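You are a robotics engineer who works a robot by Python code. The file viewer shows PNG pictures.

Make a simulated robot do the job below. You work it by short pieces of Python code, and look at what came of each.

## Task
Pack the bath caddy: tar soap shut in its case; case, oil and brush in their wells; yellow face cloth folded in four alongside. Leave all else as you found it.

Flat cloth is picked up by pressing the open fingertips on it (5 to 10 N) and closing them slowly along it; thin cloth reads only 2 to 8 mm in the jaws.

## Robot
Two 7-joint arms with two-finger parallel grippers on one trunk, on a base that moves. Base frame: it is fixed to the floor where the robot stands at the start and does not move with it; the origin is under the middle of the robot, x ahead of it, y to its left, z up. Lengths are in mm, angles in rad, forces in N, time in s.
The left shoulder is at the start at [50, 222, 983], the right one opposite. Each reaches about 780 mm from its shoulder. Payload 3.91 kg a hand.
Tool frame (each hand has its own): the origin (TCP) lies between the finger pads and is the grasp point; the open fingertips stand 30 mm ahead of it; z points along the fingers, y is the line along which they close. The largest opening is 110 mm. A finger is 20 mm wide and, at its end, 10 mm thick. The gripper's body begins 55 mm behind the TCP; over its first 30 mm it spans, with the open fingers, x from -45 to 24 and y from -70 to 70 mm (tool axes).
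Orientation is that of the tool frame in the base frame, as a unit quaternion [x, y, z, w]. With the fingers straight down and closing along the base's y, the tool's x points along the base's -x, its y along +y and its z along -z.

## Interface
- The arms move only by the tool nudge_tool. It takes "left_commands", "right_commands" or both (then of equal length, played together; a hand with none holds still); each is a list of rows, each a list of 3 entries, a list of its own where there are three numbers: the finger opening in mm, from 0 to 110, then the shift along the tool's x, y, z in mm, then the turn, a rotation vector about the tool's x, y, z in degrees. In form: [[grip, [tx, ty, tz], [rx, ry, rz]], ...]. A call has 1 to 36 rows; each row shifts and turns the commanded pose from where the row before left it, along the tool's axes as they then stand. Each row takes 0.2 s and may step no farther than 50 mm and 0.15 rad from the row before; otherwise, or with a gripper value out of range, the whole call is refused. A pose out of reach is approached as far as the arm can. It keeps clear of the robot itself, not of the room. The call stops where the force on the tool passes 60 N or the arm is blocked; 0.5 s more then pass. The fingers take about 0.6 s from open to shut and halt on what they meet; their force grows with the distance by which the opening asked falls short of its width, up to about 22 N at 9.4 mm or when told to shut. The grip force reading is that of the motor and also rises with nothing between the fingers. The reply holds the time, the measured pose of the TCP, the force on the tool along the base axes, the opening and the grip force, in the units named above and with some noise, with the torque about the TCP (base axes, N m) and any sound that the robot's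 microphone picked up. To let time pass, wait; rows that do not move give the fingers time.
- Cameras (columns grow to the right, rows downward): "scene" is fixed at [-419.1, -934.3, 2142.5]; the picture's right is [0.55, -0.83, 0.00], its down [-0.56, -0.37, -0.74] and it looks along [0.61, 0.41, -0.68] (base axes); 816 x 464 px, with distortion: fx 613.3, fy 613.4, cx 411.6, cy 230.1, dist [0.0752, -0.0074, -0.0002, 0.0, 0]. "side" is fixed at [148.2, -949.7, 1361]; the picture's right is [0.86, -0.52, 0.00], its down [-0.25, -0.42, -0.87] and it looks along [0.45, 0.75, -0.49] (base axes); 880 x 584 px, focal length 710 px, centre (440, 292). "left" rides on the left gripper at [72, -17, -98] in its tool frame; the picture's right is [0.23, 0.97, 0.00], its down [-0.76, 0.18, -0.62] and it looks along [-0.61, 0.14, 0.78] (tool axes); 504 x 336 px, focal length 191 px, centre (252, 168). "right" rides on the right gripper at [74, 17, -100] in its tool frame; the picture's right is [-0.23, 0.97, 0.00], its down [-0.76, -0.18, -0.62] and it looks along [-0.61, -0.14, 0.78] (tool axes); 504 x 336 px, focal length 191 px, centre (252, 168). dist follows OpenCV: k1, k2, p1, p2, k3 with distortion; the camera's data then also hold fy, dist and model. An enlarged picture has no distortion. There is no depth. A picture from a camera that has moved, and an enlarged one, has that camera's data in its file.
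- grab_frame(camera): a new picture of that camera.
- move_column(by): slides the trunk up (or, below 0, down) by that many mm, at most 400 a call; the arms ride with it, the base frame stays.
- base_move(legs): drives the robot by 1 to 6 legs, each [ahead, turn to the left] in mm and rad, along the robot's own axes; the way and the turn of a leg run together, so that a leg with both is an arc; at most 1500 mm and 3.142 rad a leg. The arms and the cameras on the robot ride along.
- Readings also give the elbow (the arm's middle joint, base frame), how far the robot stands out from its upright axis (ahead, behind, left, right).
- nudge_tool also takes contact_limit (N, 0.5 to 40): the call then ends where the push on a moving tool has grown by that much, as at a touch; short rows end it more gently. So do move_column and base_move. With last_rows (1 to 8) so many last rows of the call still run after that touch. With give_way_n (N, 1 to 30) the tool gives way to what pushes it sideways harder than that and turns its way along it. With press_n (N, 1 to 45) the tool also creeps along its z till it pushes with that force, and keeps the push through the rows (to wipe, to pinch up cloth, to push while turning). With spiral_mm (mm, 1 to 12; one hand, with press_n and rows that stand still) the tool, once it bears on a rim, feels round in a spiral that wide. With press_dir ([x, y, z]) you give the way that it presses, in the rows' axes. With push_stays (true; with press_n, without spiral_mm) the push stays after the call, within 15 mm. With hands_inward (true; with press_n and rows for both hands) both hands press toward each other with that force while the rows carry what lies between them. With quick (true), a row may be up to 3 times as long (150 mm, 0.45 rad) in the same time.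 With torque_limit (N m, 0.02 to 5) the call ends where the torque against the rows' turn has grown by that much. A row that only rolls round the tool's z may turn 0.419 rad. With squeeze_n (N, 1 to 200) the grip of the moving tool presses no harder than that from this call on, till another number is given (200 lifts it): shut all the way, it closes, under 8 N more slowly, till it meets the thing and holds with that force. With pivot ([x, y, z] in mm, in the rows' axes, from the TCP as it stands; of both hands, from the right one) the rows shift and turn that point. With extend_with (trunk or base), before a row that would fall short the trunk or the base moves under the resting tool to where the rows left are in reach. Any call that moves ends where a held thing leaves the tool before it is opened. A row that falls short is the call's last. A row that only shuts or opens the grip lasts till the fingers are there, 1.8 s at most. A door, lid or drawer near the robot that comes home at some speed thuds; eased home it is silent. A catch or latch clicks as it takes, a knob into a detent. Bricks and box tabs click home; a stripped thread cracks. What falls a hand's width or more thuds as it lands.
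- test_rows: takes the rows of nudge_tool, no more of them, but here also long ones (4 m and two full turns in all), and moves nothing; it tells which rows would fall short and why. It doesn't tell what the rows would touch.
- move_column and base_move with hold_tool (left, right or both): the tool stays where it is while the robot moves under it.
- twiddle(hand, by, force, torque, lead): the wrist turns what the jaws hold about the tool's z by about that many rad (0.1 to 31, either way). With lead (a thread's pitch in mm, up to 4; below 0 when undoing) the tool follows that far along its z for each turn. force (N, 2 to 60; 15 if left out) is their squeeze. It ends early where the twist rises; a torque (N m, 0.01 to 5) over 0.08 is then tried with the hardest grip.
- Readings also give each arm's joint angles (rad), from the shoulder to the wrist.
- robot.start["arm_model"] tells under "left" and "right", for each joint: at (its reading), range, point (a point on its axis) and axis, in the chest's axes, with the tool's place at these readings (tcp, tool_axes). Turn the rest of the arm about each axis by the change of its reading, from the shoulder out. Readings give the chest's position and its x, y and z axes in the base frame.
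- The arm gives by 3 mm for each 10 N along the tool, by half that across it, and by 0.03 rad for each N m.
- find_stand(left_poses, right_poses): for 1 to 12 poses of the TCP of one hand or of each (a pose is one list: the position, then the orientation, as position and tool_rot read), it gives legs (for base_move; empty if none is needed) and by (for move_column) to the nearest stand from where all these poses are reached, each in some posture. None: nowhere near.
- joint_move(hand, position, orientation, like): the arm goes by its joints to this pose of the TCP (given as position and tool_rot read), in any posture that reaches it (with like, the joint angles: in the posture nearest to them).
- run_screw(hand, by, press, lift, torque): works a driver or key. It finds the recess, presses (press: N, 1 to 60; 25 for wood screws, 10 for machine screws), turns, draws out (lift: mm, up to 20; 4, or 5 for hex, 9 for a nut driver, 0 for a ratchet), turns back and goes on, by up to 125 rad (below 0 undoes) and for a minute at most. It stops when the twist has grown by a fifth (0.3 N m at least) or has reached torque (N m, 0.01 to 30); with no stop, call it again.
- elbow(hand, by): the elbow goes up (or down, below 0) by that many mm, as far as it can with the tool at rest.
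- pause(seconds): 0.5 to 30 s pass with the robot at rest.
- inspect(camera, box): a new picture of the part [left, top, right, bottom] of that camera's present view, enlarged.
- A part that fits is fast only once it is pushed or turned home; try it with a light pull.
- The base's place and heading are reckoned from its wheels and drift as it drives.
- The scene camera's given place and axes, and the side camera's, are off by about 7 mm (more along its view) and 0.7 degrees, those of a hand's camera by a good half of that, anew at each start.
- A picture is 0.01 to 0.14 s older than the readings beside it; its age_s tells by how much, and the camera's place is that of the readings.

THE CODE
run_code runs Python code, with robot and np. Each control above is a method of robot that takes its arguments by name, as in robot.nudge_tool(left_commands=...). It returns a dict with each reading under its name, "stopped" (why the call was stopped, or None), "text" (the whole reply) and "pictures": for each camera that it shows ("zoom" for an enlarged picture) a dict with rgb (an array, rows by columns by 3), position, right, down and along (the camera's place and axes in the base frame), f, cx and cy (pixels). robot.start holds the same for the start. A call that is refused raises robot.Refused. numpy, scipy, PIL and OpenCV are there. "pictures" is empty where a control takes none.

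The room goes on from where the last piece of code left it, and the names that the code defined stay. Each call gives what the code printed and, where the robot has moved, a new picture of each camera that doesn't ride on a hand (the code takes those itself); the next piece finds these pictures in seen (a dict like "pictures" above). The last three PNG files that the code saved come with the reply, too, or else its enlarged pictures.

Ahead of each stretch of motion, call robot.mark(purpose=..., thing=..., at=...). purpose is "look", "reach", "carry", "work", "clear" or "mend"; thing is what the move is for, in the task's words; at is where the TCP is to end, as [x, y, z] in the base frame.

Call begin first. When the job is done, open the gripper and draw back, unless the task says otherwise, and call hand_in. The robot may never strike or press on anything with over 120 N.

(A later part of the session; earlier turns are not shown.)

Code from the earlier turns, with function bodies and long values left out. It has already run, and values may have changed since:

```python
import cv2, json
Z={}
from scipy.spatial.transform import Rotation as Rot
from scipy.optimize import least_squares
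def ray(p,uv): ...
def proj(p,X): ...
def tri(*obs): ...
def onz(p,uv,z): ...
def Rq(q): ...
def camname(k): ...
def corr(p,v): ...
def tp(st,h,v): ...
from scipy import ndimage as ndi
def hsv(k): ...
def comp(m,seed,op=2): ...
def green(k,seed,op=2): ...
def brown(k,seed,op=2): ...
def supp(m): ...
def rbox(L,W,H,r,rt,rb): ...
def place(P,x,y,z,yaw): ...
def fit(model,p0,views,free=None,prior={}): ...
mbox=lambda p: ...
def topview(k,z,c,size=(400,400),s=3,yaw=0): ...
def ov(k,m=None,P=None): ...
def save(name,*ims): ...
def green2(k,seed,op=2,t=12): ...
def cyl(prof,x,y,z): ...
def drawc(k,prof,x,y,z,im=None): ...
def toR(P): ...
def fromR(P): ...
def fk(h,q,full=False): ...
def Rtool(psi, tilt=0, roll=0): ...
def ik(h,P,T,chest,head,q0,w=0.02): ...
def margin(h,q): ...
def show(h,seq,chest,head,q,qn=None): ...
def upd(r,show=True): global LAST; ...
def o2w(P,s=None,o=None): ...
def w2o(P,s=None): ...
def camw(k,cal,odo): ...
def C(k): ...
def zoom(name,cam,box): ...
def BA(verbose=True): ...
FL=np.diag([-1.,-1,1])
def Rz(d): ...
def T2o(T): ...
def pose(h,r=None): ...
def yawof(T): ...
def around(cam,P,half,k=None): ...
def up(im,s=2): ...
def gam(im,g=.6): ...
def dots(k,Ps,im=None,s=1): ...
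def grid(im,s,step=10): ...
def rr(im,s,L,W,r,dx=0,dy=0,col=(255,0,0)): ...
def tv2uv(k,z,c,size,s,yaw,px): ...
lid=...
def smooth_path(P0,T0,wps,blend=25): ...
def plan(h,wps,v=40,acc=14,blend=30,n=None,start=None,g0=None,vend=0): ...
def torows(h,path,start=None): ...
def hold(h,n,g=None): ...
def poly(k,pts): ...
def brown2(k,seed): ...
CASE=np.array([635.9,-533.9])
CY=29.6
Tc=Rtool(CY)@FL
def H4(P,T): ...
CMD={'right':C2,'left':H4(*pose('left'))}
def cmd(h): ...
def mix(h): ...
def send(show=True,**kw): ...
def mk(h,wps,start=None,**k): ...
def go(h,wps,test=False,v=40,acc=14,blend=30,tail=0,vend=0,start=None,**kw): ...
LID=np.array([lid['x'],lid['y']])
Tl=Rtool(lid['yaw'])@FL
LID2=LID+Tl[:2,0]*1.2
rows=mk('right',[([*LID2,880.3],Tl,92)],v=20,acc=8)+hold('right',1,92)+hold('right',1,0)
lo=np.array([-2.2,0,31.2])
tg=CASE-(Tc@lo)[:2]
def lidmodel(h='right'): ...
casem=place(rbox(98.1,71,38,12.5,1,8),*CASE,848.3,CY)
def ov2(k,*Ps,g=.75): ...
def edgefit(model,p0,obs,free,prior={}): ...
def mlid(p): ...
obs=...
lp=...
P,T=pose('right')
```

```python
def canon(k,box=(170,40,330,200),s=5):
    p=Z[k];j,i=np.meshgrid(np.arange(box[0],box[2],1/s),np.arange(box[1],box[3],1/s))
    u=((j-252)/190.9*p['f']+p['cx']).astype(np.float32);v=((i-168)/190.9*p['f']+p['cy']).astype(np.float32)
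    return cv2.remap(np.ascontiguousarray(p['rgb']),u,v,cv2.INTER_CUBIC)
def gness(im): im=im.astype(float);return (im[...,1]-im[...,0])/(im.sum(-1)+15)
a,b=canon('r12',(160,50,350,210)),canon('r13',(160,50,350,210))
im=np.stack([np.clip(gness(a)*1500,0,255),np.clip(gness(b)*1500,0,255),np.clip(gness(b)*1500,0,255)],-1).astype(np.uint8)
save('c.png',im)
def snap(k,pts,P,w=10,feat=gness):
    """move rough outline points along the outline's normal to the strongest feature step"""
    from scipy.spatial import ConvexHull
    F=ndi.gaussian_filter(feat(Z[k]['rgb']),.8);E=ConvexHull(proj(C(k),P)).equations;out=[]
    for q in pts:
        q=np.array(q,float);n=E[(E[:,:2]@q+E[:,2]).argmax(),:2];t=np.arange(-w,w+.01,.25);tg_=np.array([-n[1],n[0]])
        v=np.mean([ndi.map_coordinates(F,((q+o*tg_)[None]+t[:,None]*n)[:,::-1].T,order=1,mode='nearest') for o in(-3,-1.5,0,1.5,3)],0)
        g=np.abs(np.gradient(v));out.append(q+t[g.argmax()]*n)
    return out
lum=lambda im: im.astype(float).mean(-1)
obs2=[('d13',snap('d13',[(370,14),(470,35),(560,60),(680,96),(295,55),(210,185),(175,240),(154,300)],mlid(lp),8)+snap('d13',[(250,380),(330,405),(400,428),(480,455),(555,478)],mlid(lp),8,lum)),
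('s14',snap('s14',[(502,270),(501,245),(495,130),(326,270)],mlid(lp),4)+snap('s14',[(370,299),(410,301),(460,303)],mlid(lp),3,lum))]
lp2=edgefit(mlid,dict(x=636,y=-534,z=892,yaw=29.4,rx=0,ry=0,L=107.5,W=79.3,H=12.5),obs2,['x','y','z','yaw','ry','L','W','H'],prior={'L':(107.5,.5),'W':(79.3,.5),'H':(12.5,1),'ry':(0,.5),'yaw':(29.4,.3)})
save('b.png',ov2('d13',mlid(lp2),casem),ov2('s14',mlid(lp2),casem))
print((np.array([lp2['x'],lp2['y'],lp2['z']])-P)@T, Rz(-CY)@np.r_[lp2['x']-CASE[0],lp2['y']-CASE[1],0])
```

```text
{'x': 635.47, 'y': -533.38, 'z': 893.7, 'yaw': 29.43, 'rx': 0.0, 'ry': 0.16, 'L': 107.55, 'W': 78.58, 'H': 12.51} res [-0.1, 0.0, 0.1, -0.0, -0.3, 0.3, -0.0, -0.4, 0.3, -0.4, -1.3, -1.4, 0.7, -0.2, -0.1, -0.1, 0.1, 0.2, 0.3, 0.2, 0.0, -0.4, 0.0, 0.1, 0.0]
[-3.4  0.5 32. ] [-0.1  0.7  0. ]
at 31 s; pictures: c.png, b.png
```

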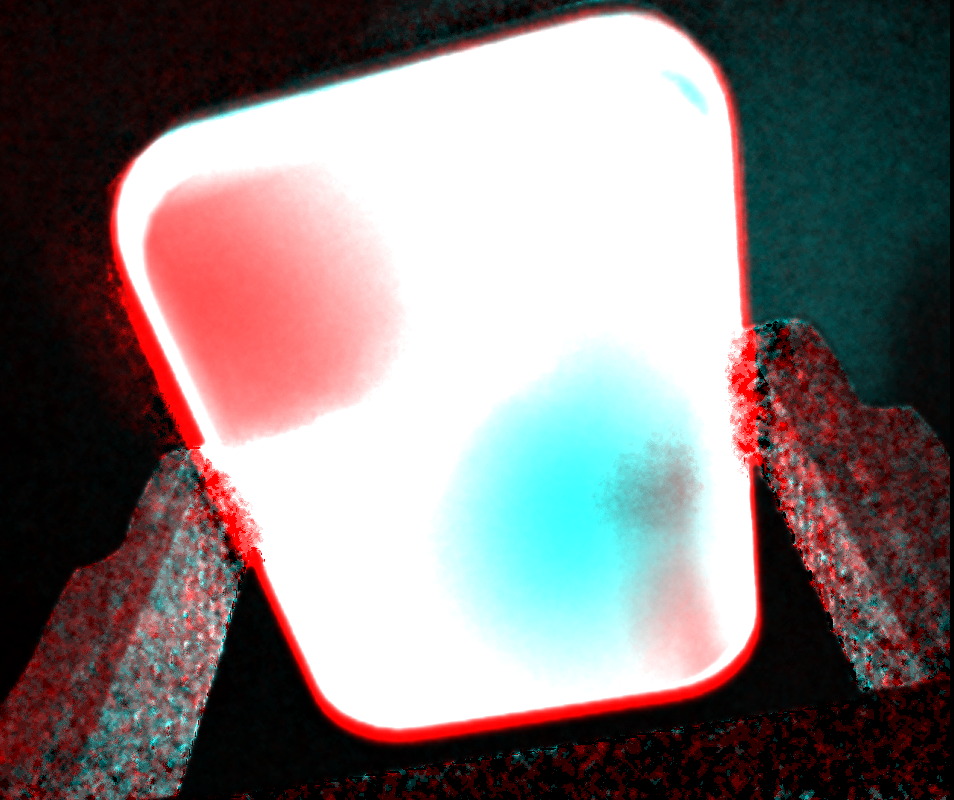

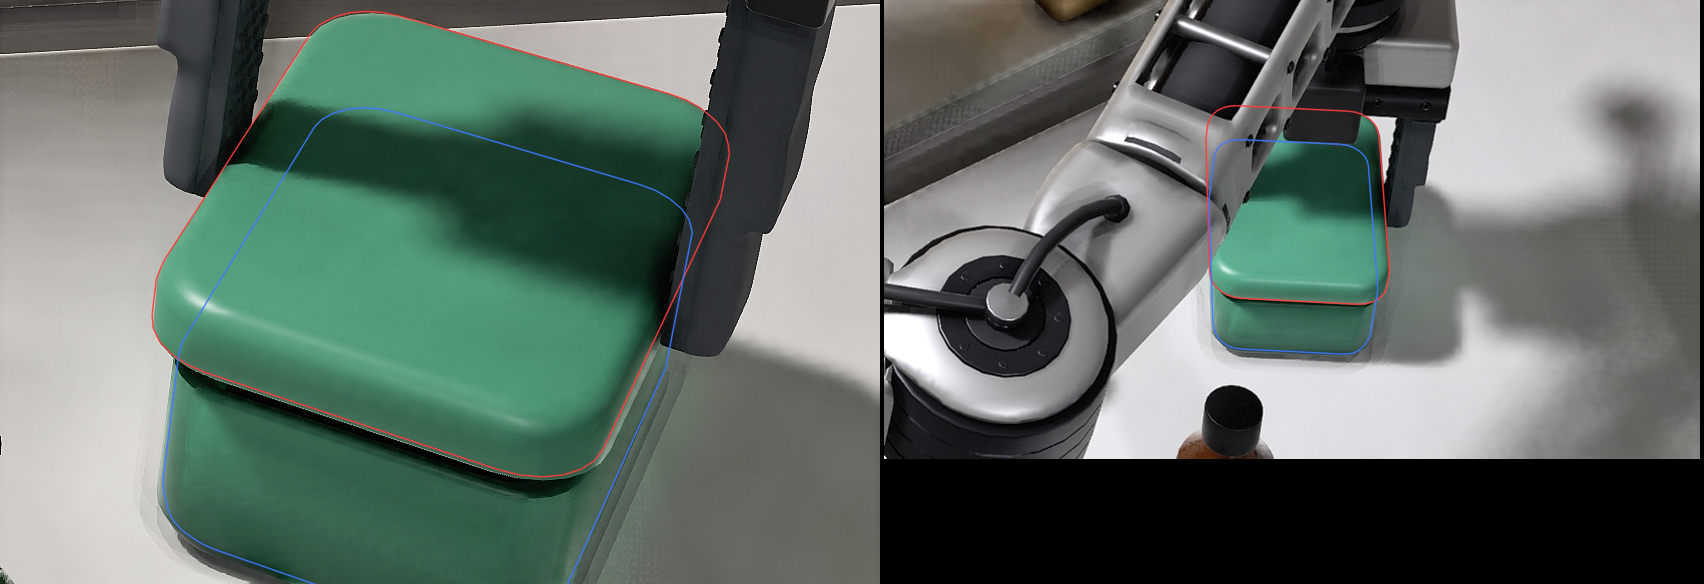

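```python
robot.mark(purpose='work',thing='press the lid onto the soap case',at=w2o([*tg,907]).tolist())
P,T=cmd('right');t2=P[:2]+[-.3,-.7]
rows=mk('right',[([*t2,922],T),([*t2,903],T)],v=2.6,acc=2,blend=1)
r=send(right_commands=rows,contact_limit=8)
around('side',[*CASE,880],55,'d13');around('right',[*CASE,890],80,'r14')
save('b.png',ov2('d13',mlid(dict(lp2,x=CASE[0],y=CASE[1],z=876.3)),casem),up(Z['r14']['rgb'],1.7))
```

```text
right 10 rows; world [ 637.4 -533.6  921. ] room [ 803.2 -214.3  921. ] yaw -150.6 zaxis [-0.006, 0.009, -1.0] F [0.2, 0.2, 1.1] tq [0.04, 0.01, -0.01] gap 79.3 21.9 q [1.33, 0.95, -1.2, 1.4, -1.73, 1.72, -0.45]
right joints allow a turn about the tool's z of: [3.491, -2.443] | stops so far: 1 | stopped in row 6 (right hand): the force on the tool changed by as much as was asked; the commanded pose now lies on the row's line, as far along as the tool got t 32.7
at 33 s; pictures: scene, side, b.png
```

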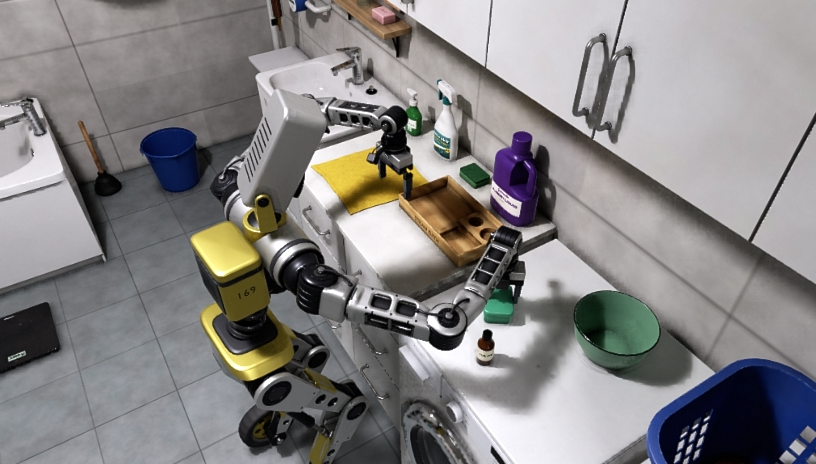

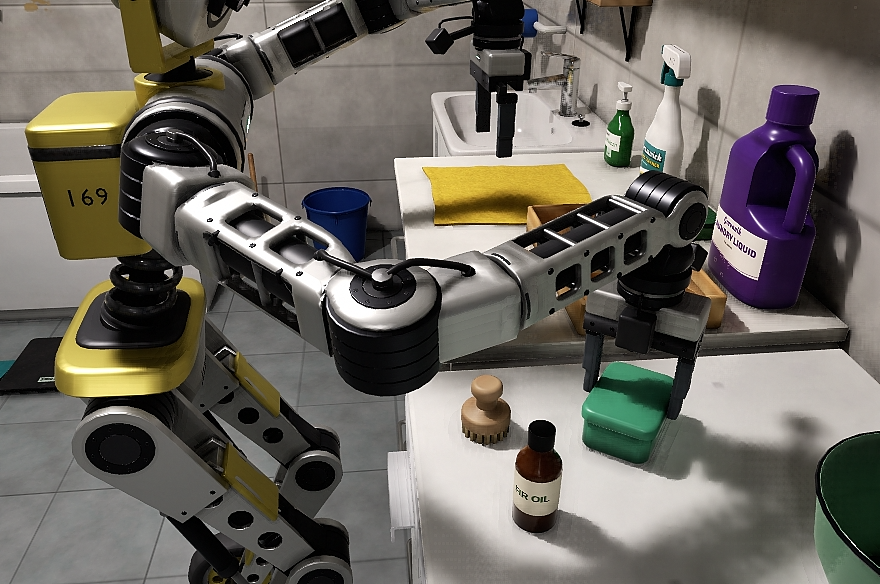

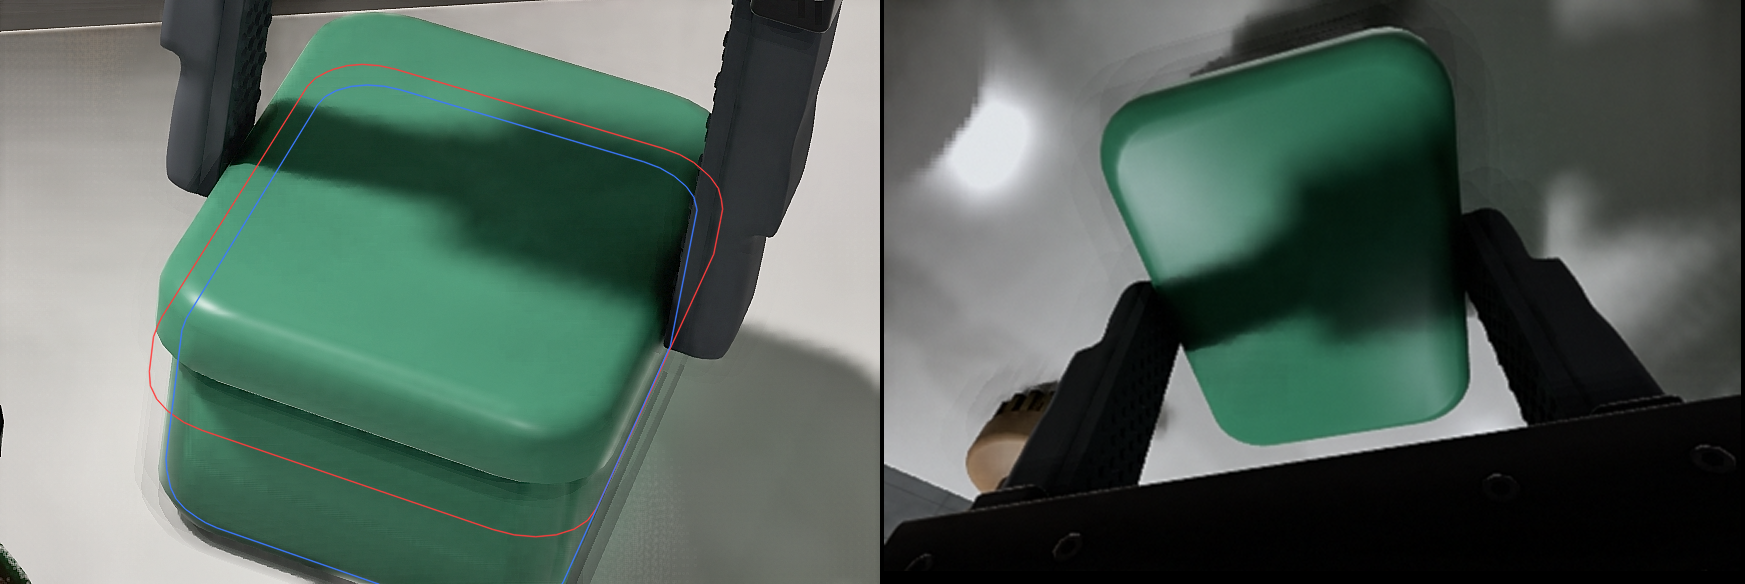

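```python
around('side',[*CASE,872],45,'d14');around('scene',[*CASE,875],50,'s14')
lq=dict(lp2,z=888)
def outline_pts(k,P,box=None,n=60):
    h=cv2.convexHull(proj(C(k),P).astype(np.float32))[:,0];h=np.r_[h,h[:1]];s=np.r_[0,np.cumsum(np.linalg.norm(np.diff(h,axis=0),axis=1))];t=np.linspace(0,s[-1],n,endpoint=False)
    return np.stack([np.interp(t,s,h[:,0]),np.interp(t,s,h[:,1])],1)
save('b.png',up(gam(Z['d14']['rgb'],.7),1.5));save('c.png',up(gam(Z['s14']['rgb'][100:400,250:600],.7),3))
```

```text
at 33 s; pictures: b.png, c.png
```

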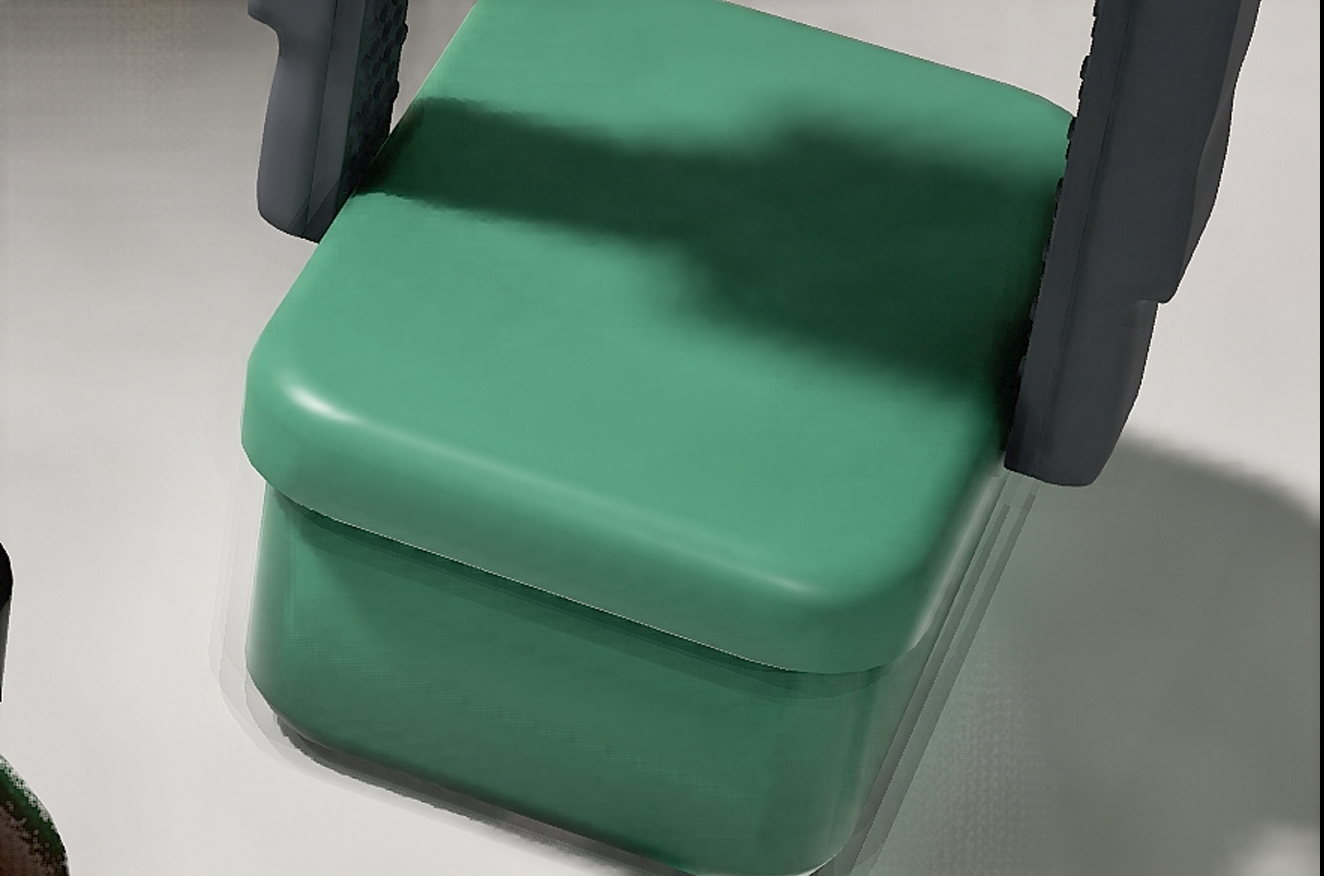

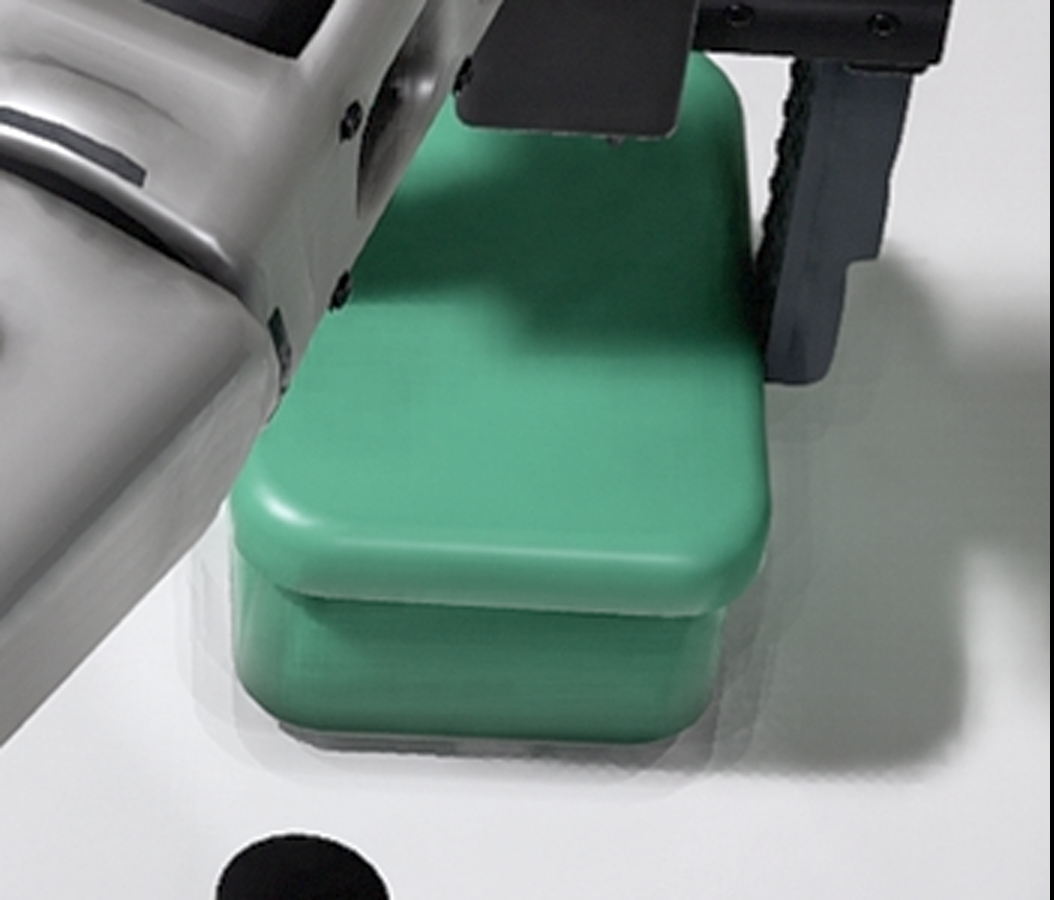

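```python
d=lambda L:[((u+.5)/1.5-.5,(v+.5)/1.5-.5) for u,v in L]
sc=lambda L:[((u+.5)/3-.5+250,(v+.5)/3-.5+100) for u,v in L]
lo_=[('d14',d([(470,8),(420,88),(300,268),(260,335),(245,380),(242,435),(265,479),(340,522),(490,573),(640,626),(770,668),(830,673),(900,657),(740,4),(880,47),(1000,83),(1060,110),(960,560),(1000,470)])),
('s14',sc([(229,505),(770,505),(766,420),(748,140),(735,85),(705,55),(330,597),(500,606),(680,615),(750,588),(255,568)]))]
lp3=edgefit(mlid,dict(lq),lo_,['x','y','z','yaw','rx','ry','L','W','H'],prior={'L':(107.5,.5),'W':(79.3,.5),'H':(12.5,1),'ry':(0,.5),'rx':(0,.5),'yaw':(29.4,.5)})
co=[('d14',d([(265,495),(255,570),(246,650),(275,710),(330,745),(480,800),(620,850),(700,872),(835,857),(862,810)])),
('s14',sc([(231,600),(234,660),(270,715),(350,731),(500,737),(640,742),(705,708),(719,660),(724,625)])),
('s13',[tv2uv('s13',886.3,CASE,(100,130),4,CY,p) for p in[(120,63),(280,63),(342,130),(341,380)]]),
('d5',[(350,45),(450,71),(600,116),(659,160),(300,65),(190,250),(174,285),(160,410),(200,463),(400,537),(480,551)])]
cp=edgefit(mbox,dict(x=CASE[0],y=CASE[1],z=848.3,yaw=CY,L=99,W=72,H=38,r=12,rt=1,rb=6),co,['x','y','z','yaw','L','W','H','r','rb'],prior={'z':(848.3,1)})
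print('lid-case (along, left)',Rz(-CY)@np.r_[lp3['x']-cp['x'],lp3['y']-cp['y'],lp3['z']-cp['z']-cp['H']])
save('b.png',ov2('d14',mlid(lp3),mbox(cp)),ov2('s14',mlid(lp3),mbox(cp)))
```

```text
{'x': 636.41, 'y': -533.75, 'z': 887.33, 'yaw': 29.26, 'rx': 0.39, 'ry': -0.06, 'L': 107.1, 'W': 79.33, 'H': 13.44} res [0.1, -0.1, 0.4, 0.0, 0.0, -0.2, -0.2, 0.2, 0.2, 0.4, 0.1, -0.5, -0.1, 0.3, 0.1, 0.1, -0.4, 0.4, 0.1, -0.1, -0.2, 0.1, 0.4, -0.2, -0.4, 0.1, -0.1, -0.2, -0.1, -0.1, -0.2, 0.0, 0.3, -0.0, 0.2, -0.1]
{'x': 636.33, 'y': -533.33, 'z': 847.53, 'yaw': 29.63, 'L': 99.33, 'W': 72.01, 'H': 38.62, 'r': 12.06, 'rt': 1.0, 'rb': 7.48} res [0.1, 0.2, 0.3, -0.4, -0.0, 0.3, 0.4, -0.3, -0.1, -0.0, 0.2, 0.3, -0.0, 0.0, -0.2, -0.4, 0.1, 0.2, 0.1, -0.2, -0.3, -0.0, -0.3, 0.2, 0.2, 0.1, 0.3, 0.1, -0.6, -0.5, -0.5, 0.2, 1.0, -0.3, -0.2]
lid-case (along, left) [-0.1 -0.4  1.2]
at 33 s; pictures: b.png
```

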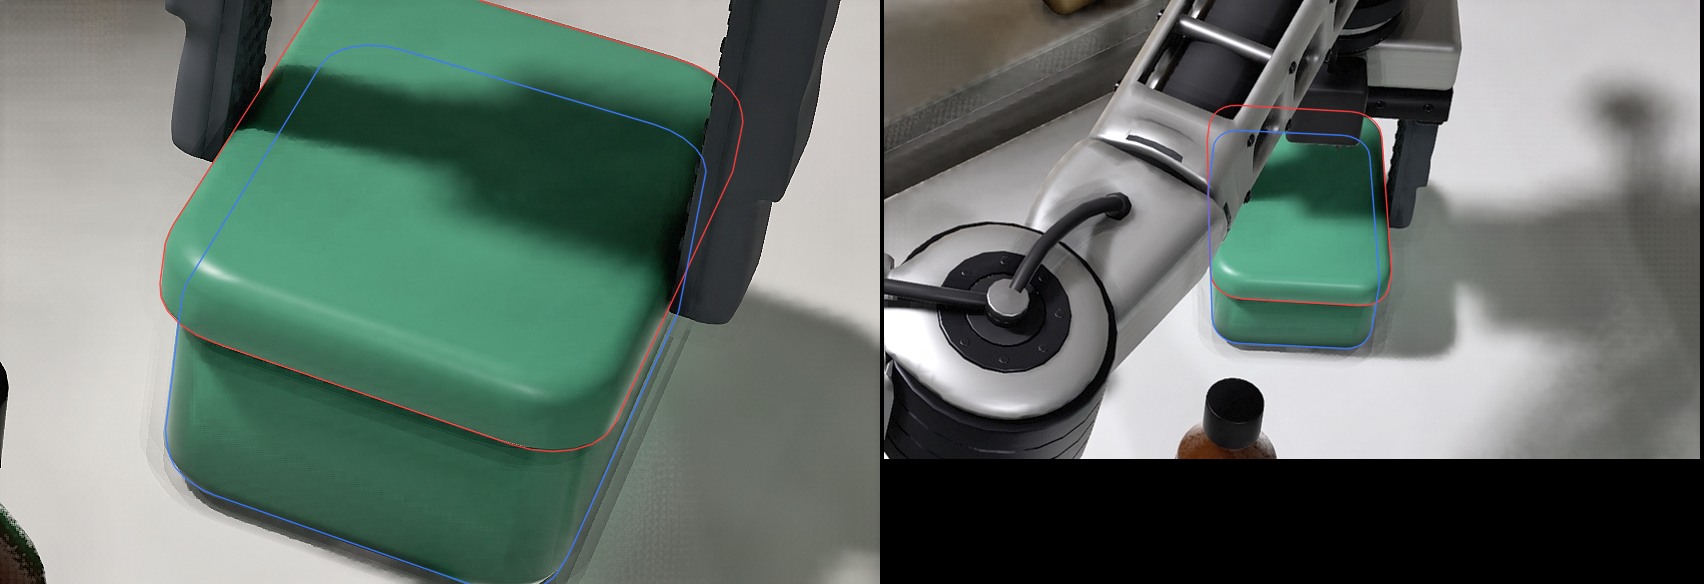

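```python
rows=[[0,[-.45,-.2,0],[0,0,-.15]],[0,[-.45,-.2,0],[0,0,-.15]]]+hold('right',4,0)
r=send(right_commands=rows,press_n=12)
around('side',[*CASE,872],50,'d14');around('right',[*CASE,890],80,'r14')
save('b.png',ov2('d14',mlid(dict(lp3,x=cp['x'],y=cp['y'],z=876)),mbox(cp)),up(Z['r14']['rgb'],1.7))
```

```text
right 6 rows; world [ 636.9 -533.3  920.7] room [ 802.6 -214.2  920.7] yaw -150.3 zaxis [-0.004, 0.007, -1.0] F [0.4, 0.8, 11.0] tq [0.26, 0.32, -0.03] gap 79.3 21.5 q [1.33, 0.95, -1.2, 1.4, -1.73, 1.72, -0.46]
left_mean force: [0.01, -0.23, 0.06] | right_mean force: [0.92, 0.08, 11.32] | right joints allow a turn about the tool's z of: [3.491, -2.443] | stops so far: 1 t 34.0
at 34 s; pictures: scene, side, b.png
```

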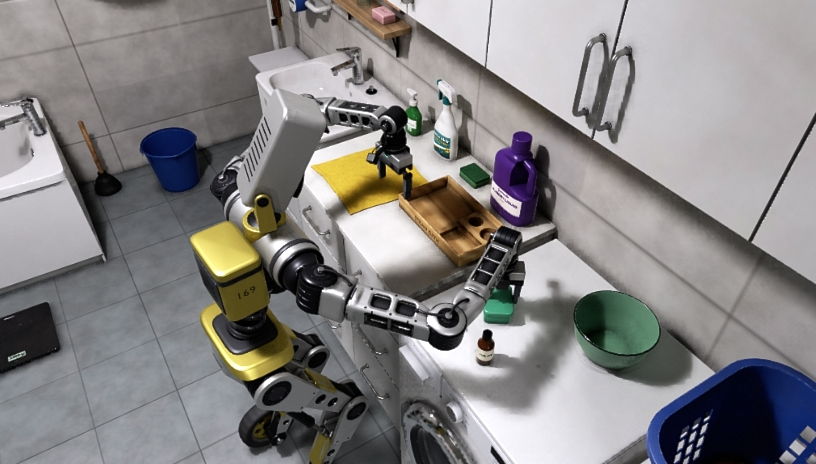

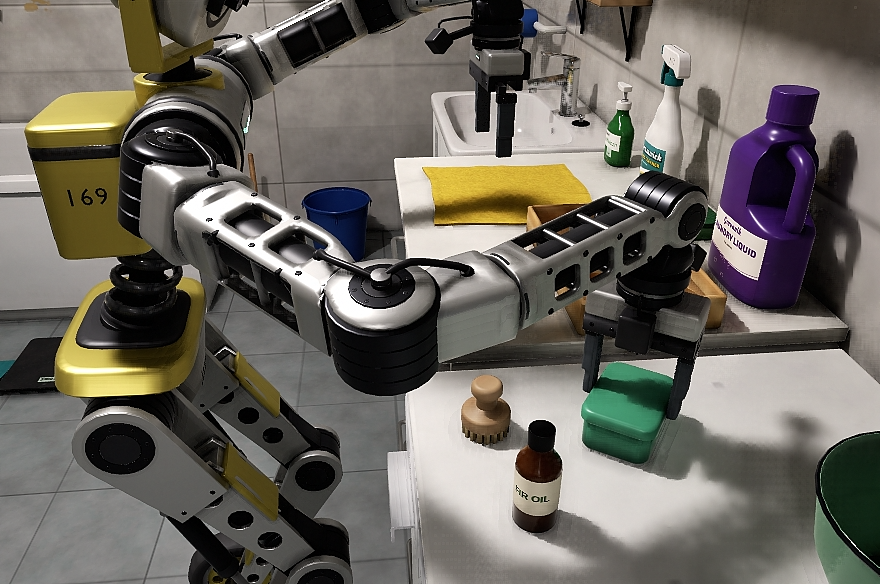

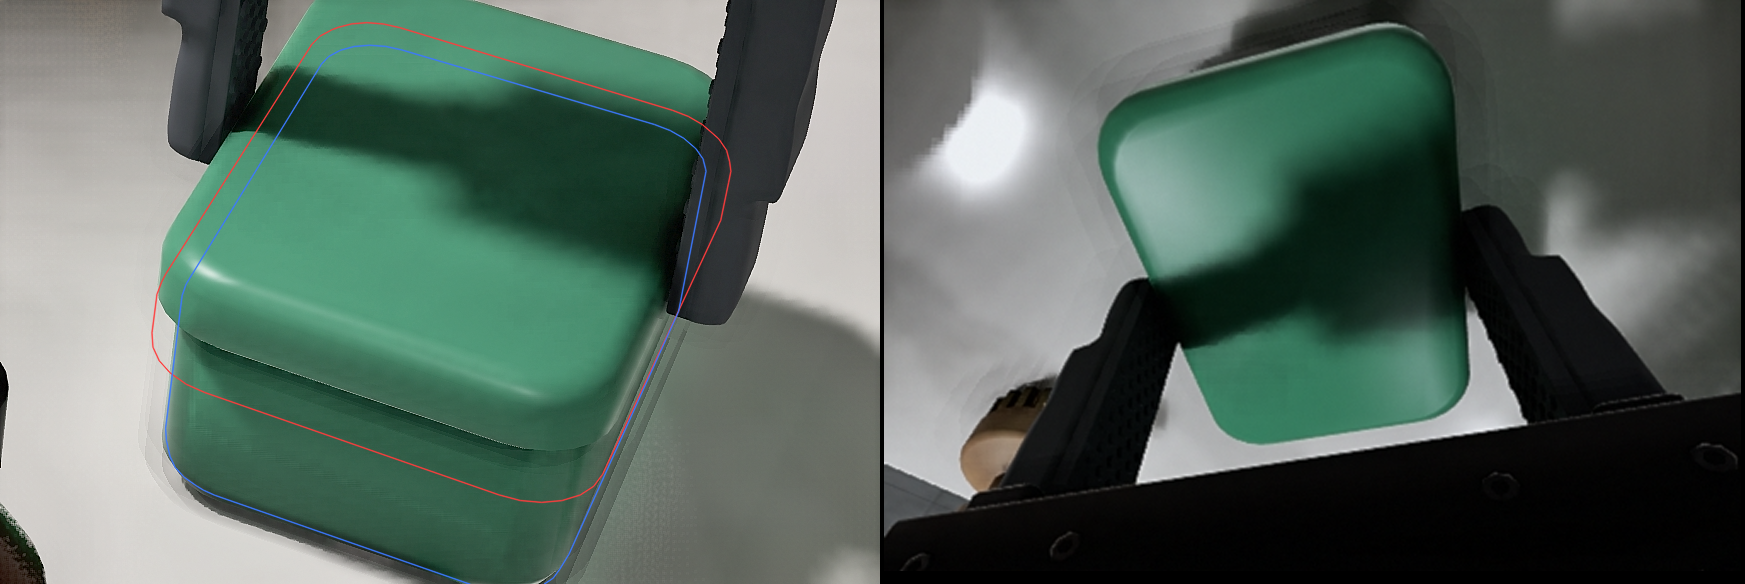

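```python
print(r['text'][-400:])
r=send(right_commands=[[0,[0,-.3,-2.5],[0,0,0]],[0,[0,-1.0,0],[0,0,0]]])
```

```text
-1.73, 1.716, -0.456]
right_elbow: [358.8, -531.1, 1073.7]
right joints allow a turn about the tool's z of: [3.491, -2.443]
trunk travel left (down, up): [-354.0, 129.0]
robot x, y, heading: [289.8, -23.4, -0.348]
stands out: [589.0, 293.0, 348.0, 519.0]
chest position: [288.4, -24.0, 1111.9]
chest axes: [[0.9403, -0.3402, 0.0008], [0.3402, 0.9403, -0.0008], [-0.0005, 0.001, 1.0]]
stops so far: 1
right 2 rows; world [ 636.5 -533.1  921.6] room [ 802.2 -214.2  921.6] yaw -150.1 zaxis [-0.003, 0.003, -1.0] F [2.1, -1.1, 7.3] tq [0.15, 0.18, -0.02] gap 79.3 22.3 q [1.32, 0.96, -1.2, 1.42, -1.73, 1.71, -0.45]
right joints allow a turn about the tool's z of: [3.491, -2.443] | stops so far: 1 t 34.7
   meas-cmd [ 0.2 -0.9 -1.6] 0.0045
at 35 s; pictures: scene, side
```

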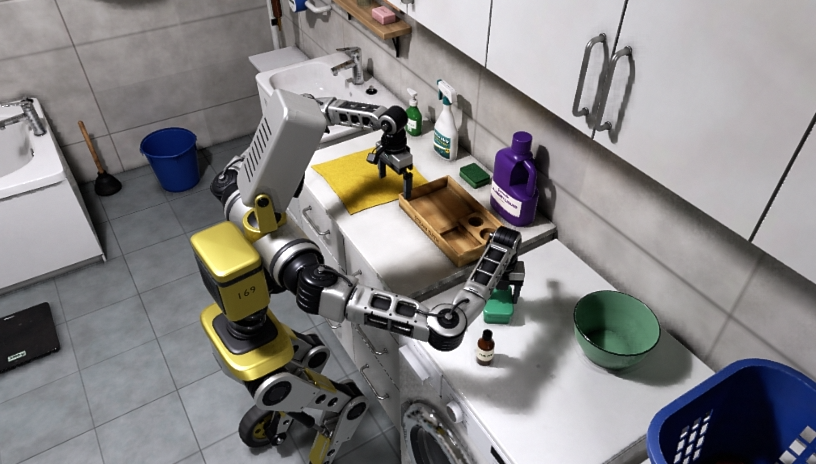

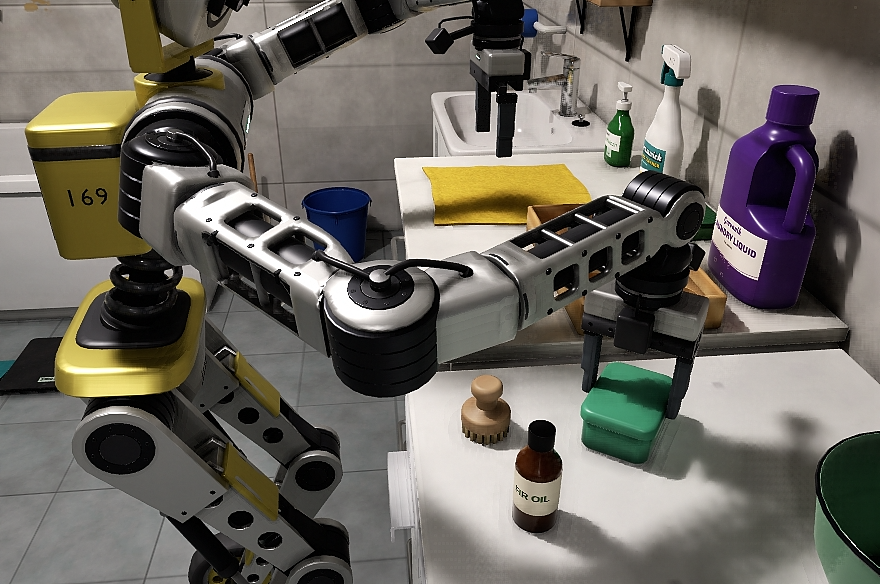

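```python
r=send(right_commands=[[0,[0,0,-3.0],[0,0,0]]]);CMD['right']=H4(*pose('right'))
old=Z['d14'];around('side',[*CASE,872],50,'d14');around('scene',[*CASE,875],50,'s14')
def autosnap(k,pts,P,w=7): return snap(k,pts,P,w,lambda im:lum(im)/255+0*gness(im))
lo2=[(k,snap(k,pts,mlid(lp3),9 if k=='d14' else 4,lum)) for k,pts in lo_]
lo2[0]=('d14',[p for i,p in enumerate(lo2[0][1]) if i not in(0,13,17,18)])
lp4=edgefit(mlid,dict(lp3),lo2,['x','y','z','yaw','rx','ry'],prior={'ry':(0,.5),'rx':(0,.5),'z':(888,1)})
co2=[(k,snap(k,pts,mbox(cp),7 if k=='d14' else 3,gness)) for k,pts in co[:2]]
cp2=edgefit(mbox,dict(cp),co2,['x','y','yaw'])
print('lid-case (along, left)',Rz(-CY)@np.r_[lp4['x']-cp2['x'],lp4['y']-cp2['y'],lp4['z']-cp2['z']-cp2['H']])
save('b.png',ov2('d14',mlid(lp4),mbox(cp2)),ov2('s14',mlid(lp4),mbox(cp2)))
```

```text
right 1 rows; world [ 636.2 -533.1  921.6] room [ 801.9 -214.3  921.6] yaw -150.1 zaxis [-0.003, 0.003, -1.0] F [1.1, 0.6, 4.2] tq [0.04, 0.08, -0.01] gap 79.3 22.1 q [1.32, 0.96, -1.2, 1.42, -1.73, 1.72, -0.45]
right joints allow a turn about the tool's z of: [3.491, -2.443] | stops so far: 1 t 35.1
   meas-cmd [-0.1 -0.9 -4.6] 0.0045
{'x': 635.07, 'y': -533.06, 'z': 887.38, 'yaw': 29.64, 'rx': -0.32, 'ry': -0.18, 'L': 107.1, 'W': 79.33, 'H': 13.44} res [-0.2, 0.1, 0.1, -0.1, -0.1, -0.3, 0.0, 0.1, 0.2, 0.1, -0.1, -0.3, 0.1, 0.0, -0.3, -0.5, 0.0, 0.1, 0.1, -0.5, 0.4, 0.1, 0.1, 0.1, -0.8, 0.3, -0.1, -0.2, -0.2]
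{'x': 635.2, 'y': -532.52, 'z': 847.53, 'yaw': 30.42, 'L': 99.33, 'W': 72.01, 'H': 38.62, 'r': 12.06, 'rt': 1.0, 'rb': 7.48} res [0.3, 0.0, 0.4, -0.7, 0.4, 0.4, 0.4, -0.4, -0.3, 0.0, -1.5, 0.1, -0.3, -0.1, -0.0, -0.2, 0.1, -0.1, 0.2]
lid-case (along, left) [-0.4 -0.4  1.2]
at 35 s; pictures: scene, side, b.png
```

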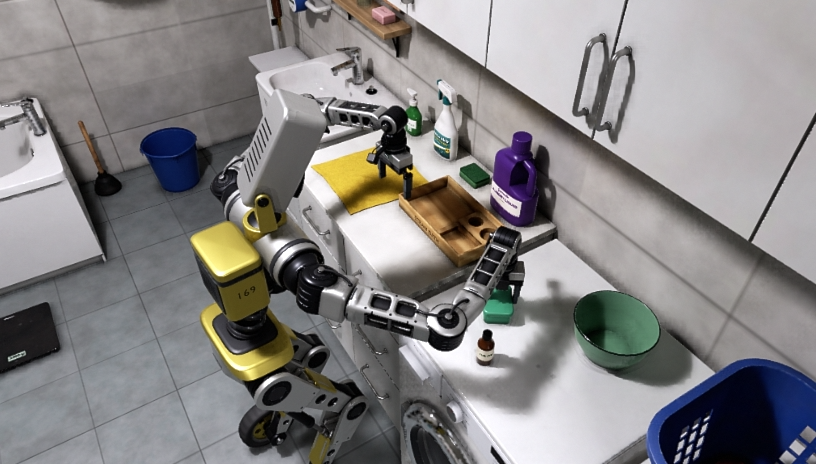

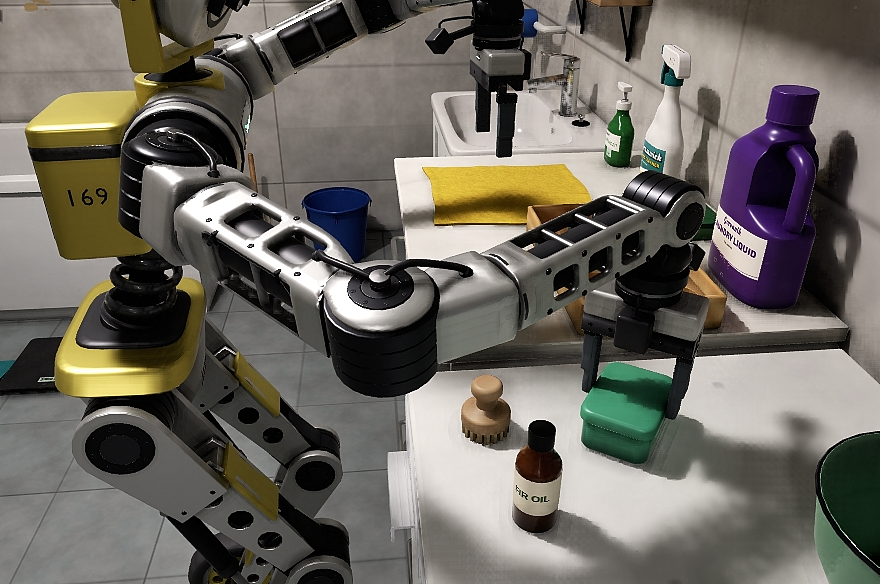

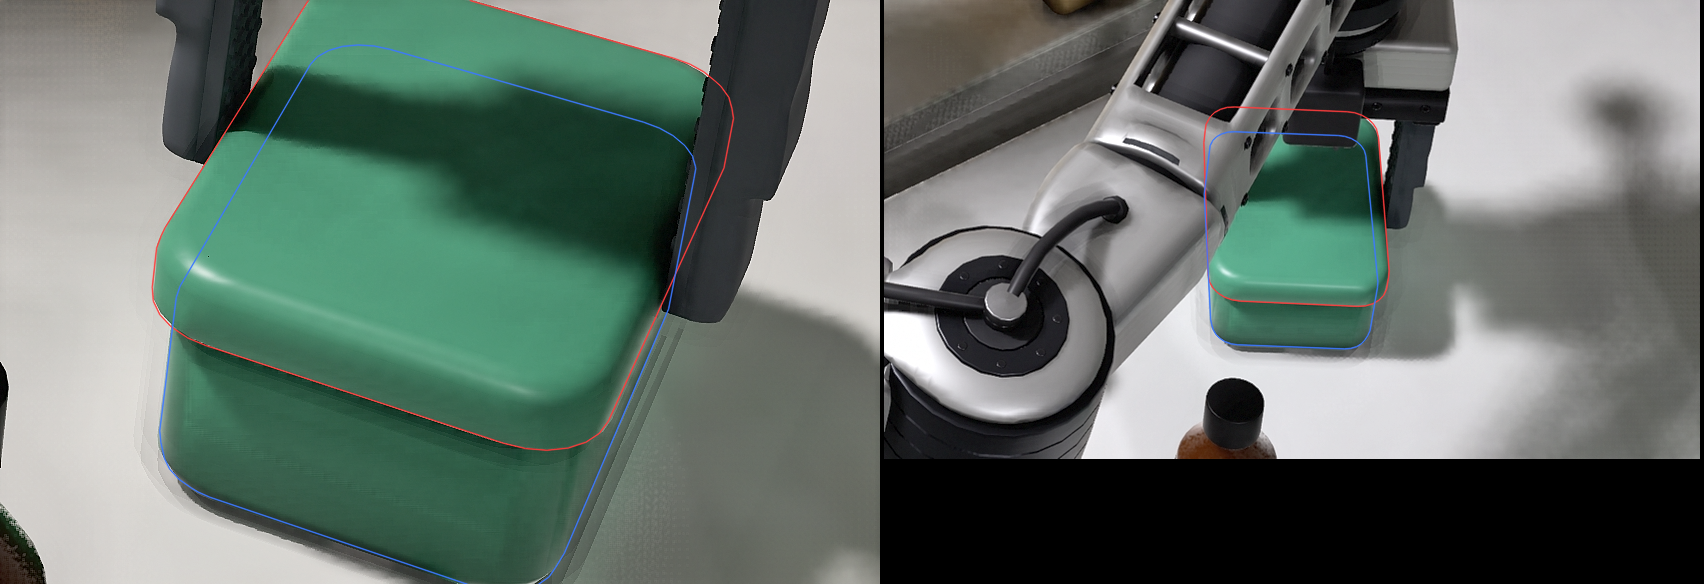

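```python
robot.mark(purpose='mend',thing='lid caught on the rim of the soap case',at=w2o([635,-532,909]).tolist())
r=send(right_commands=[[0,[0,0,-3.5],[0,0,0]],[0,[0,0,-2.5],[0,0,0]],[0,[-.3,-.8,-.5],[0,0,-.25]],[0,[-.3,-.8,0],[0,0,-.25]]]);CMD['right']=H4(*pose('right'))
around('side',[*CASE,872],50,'d14');around('scene',[*CASE,875],50,'s14')
save('b.png',up(gam(Z['d14']['rgb'],.7),1.5));save('c.png',up(gam(Z['s14']['rgb'][100:400,250:600],.7),3))
```

```text
right 4 rows; world [ 634.4 -531.8  927.2] room [ 799.7 -213.9  927.2] yaw -149.7 zaxis [0.0, 0.0, -1.0] F [-0.5, 1.0, -0.2] tq [-0.03, -0.04, 0.02] gap 79.3 22.5 q [1.33, 0.97, -1.2, 1.44, -1.73, 1.73, -0.45]
right joints allow a turn about the tool's z of: [3.491, -2.443] | stops so far: 1 t 36.4
   meas-cmd [-0.5  0.2 -0.9] 0.0045
at 36 s; pictures: scene, side, b.png, c.png
```

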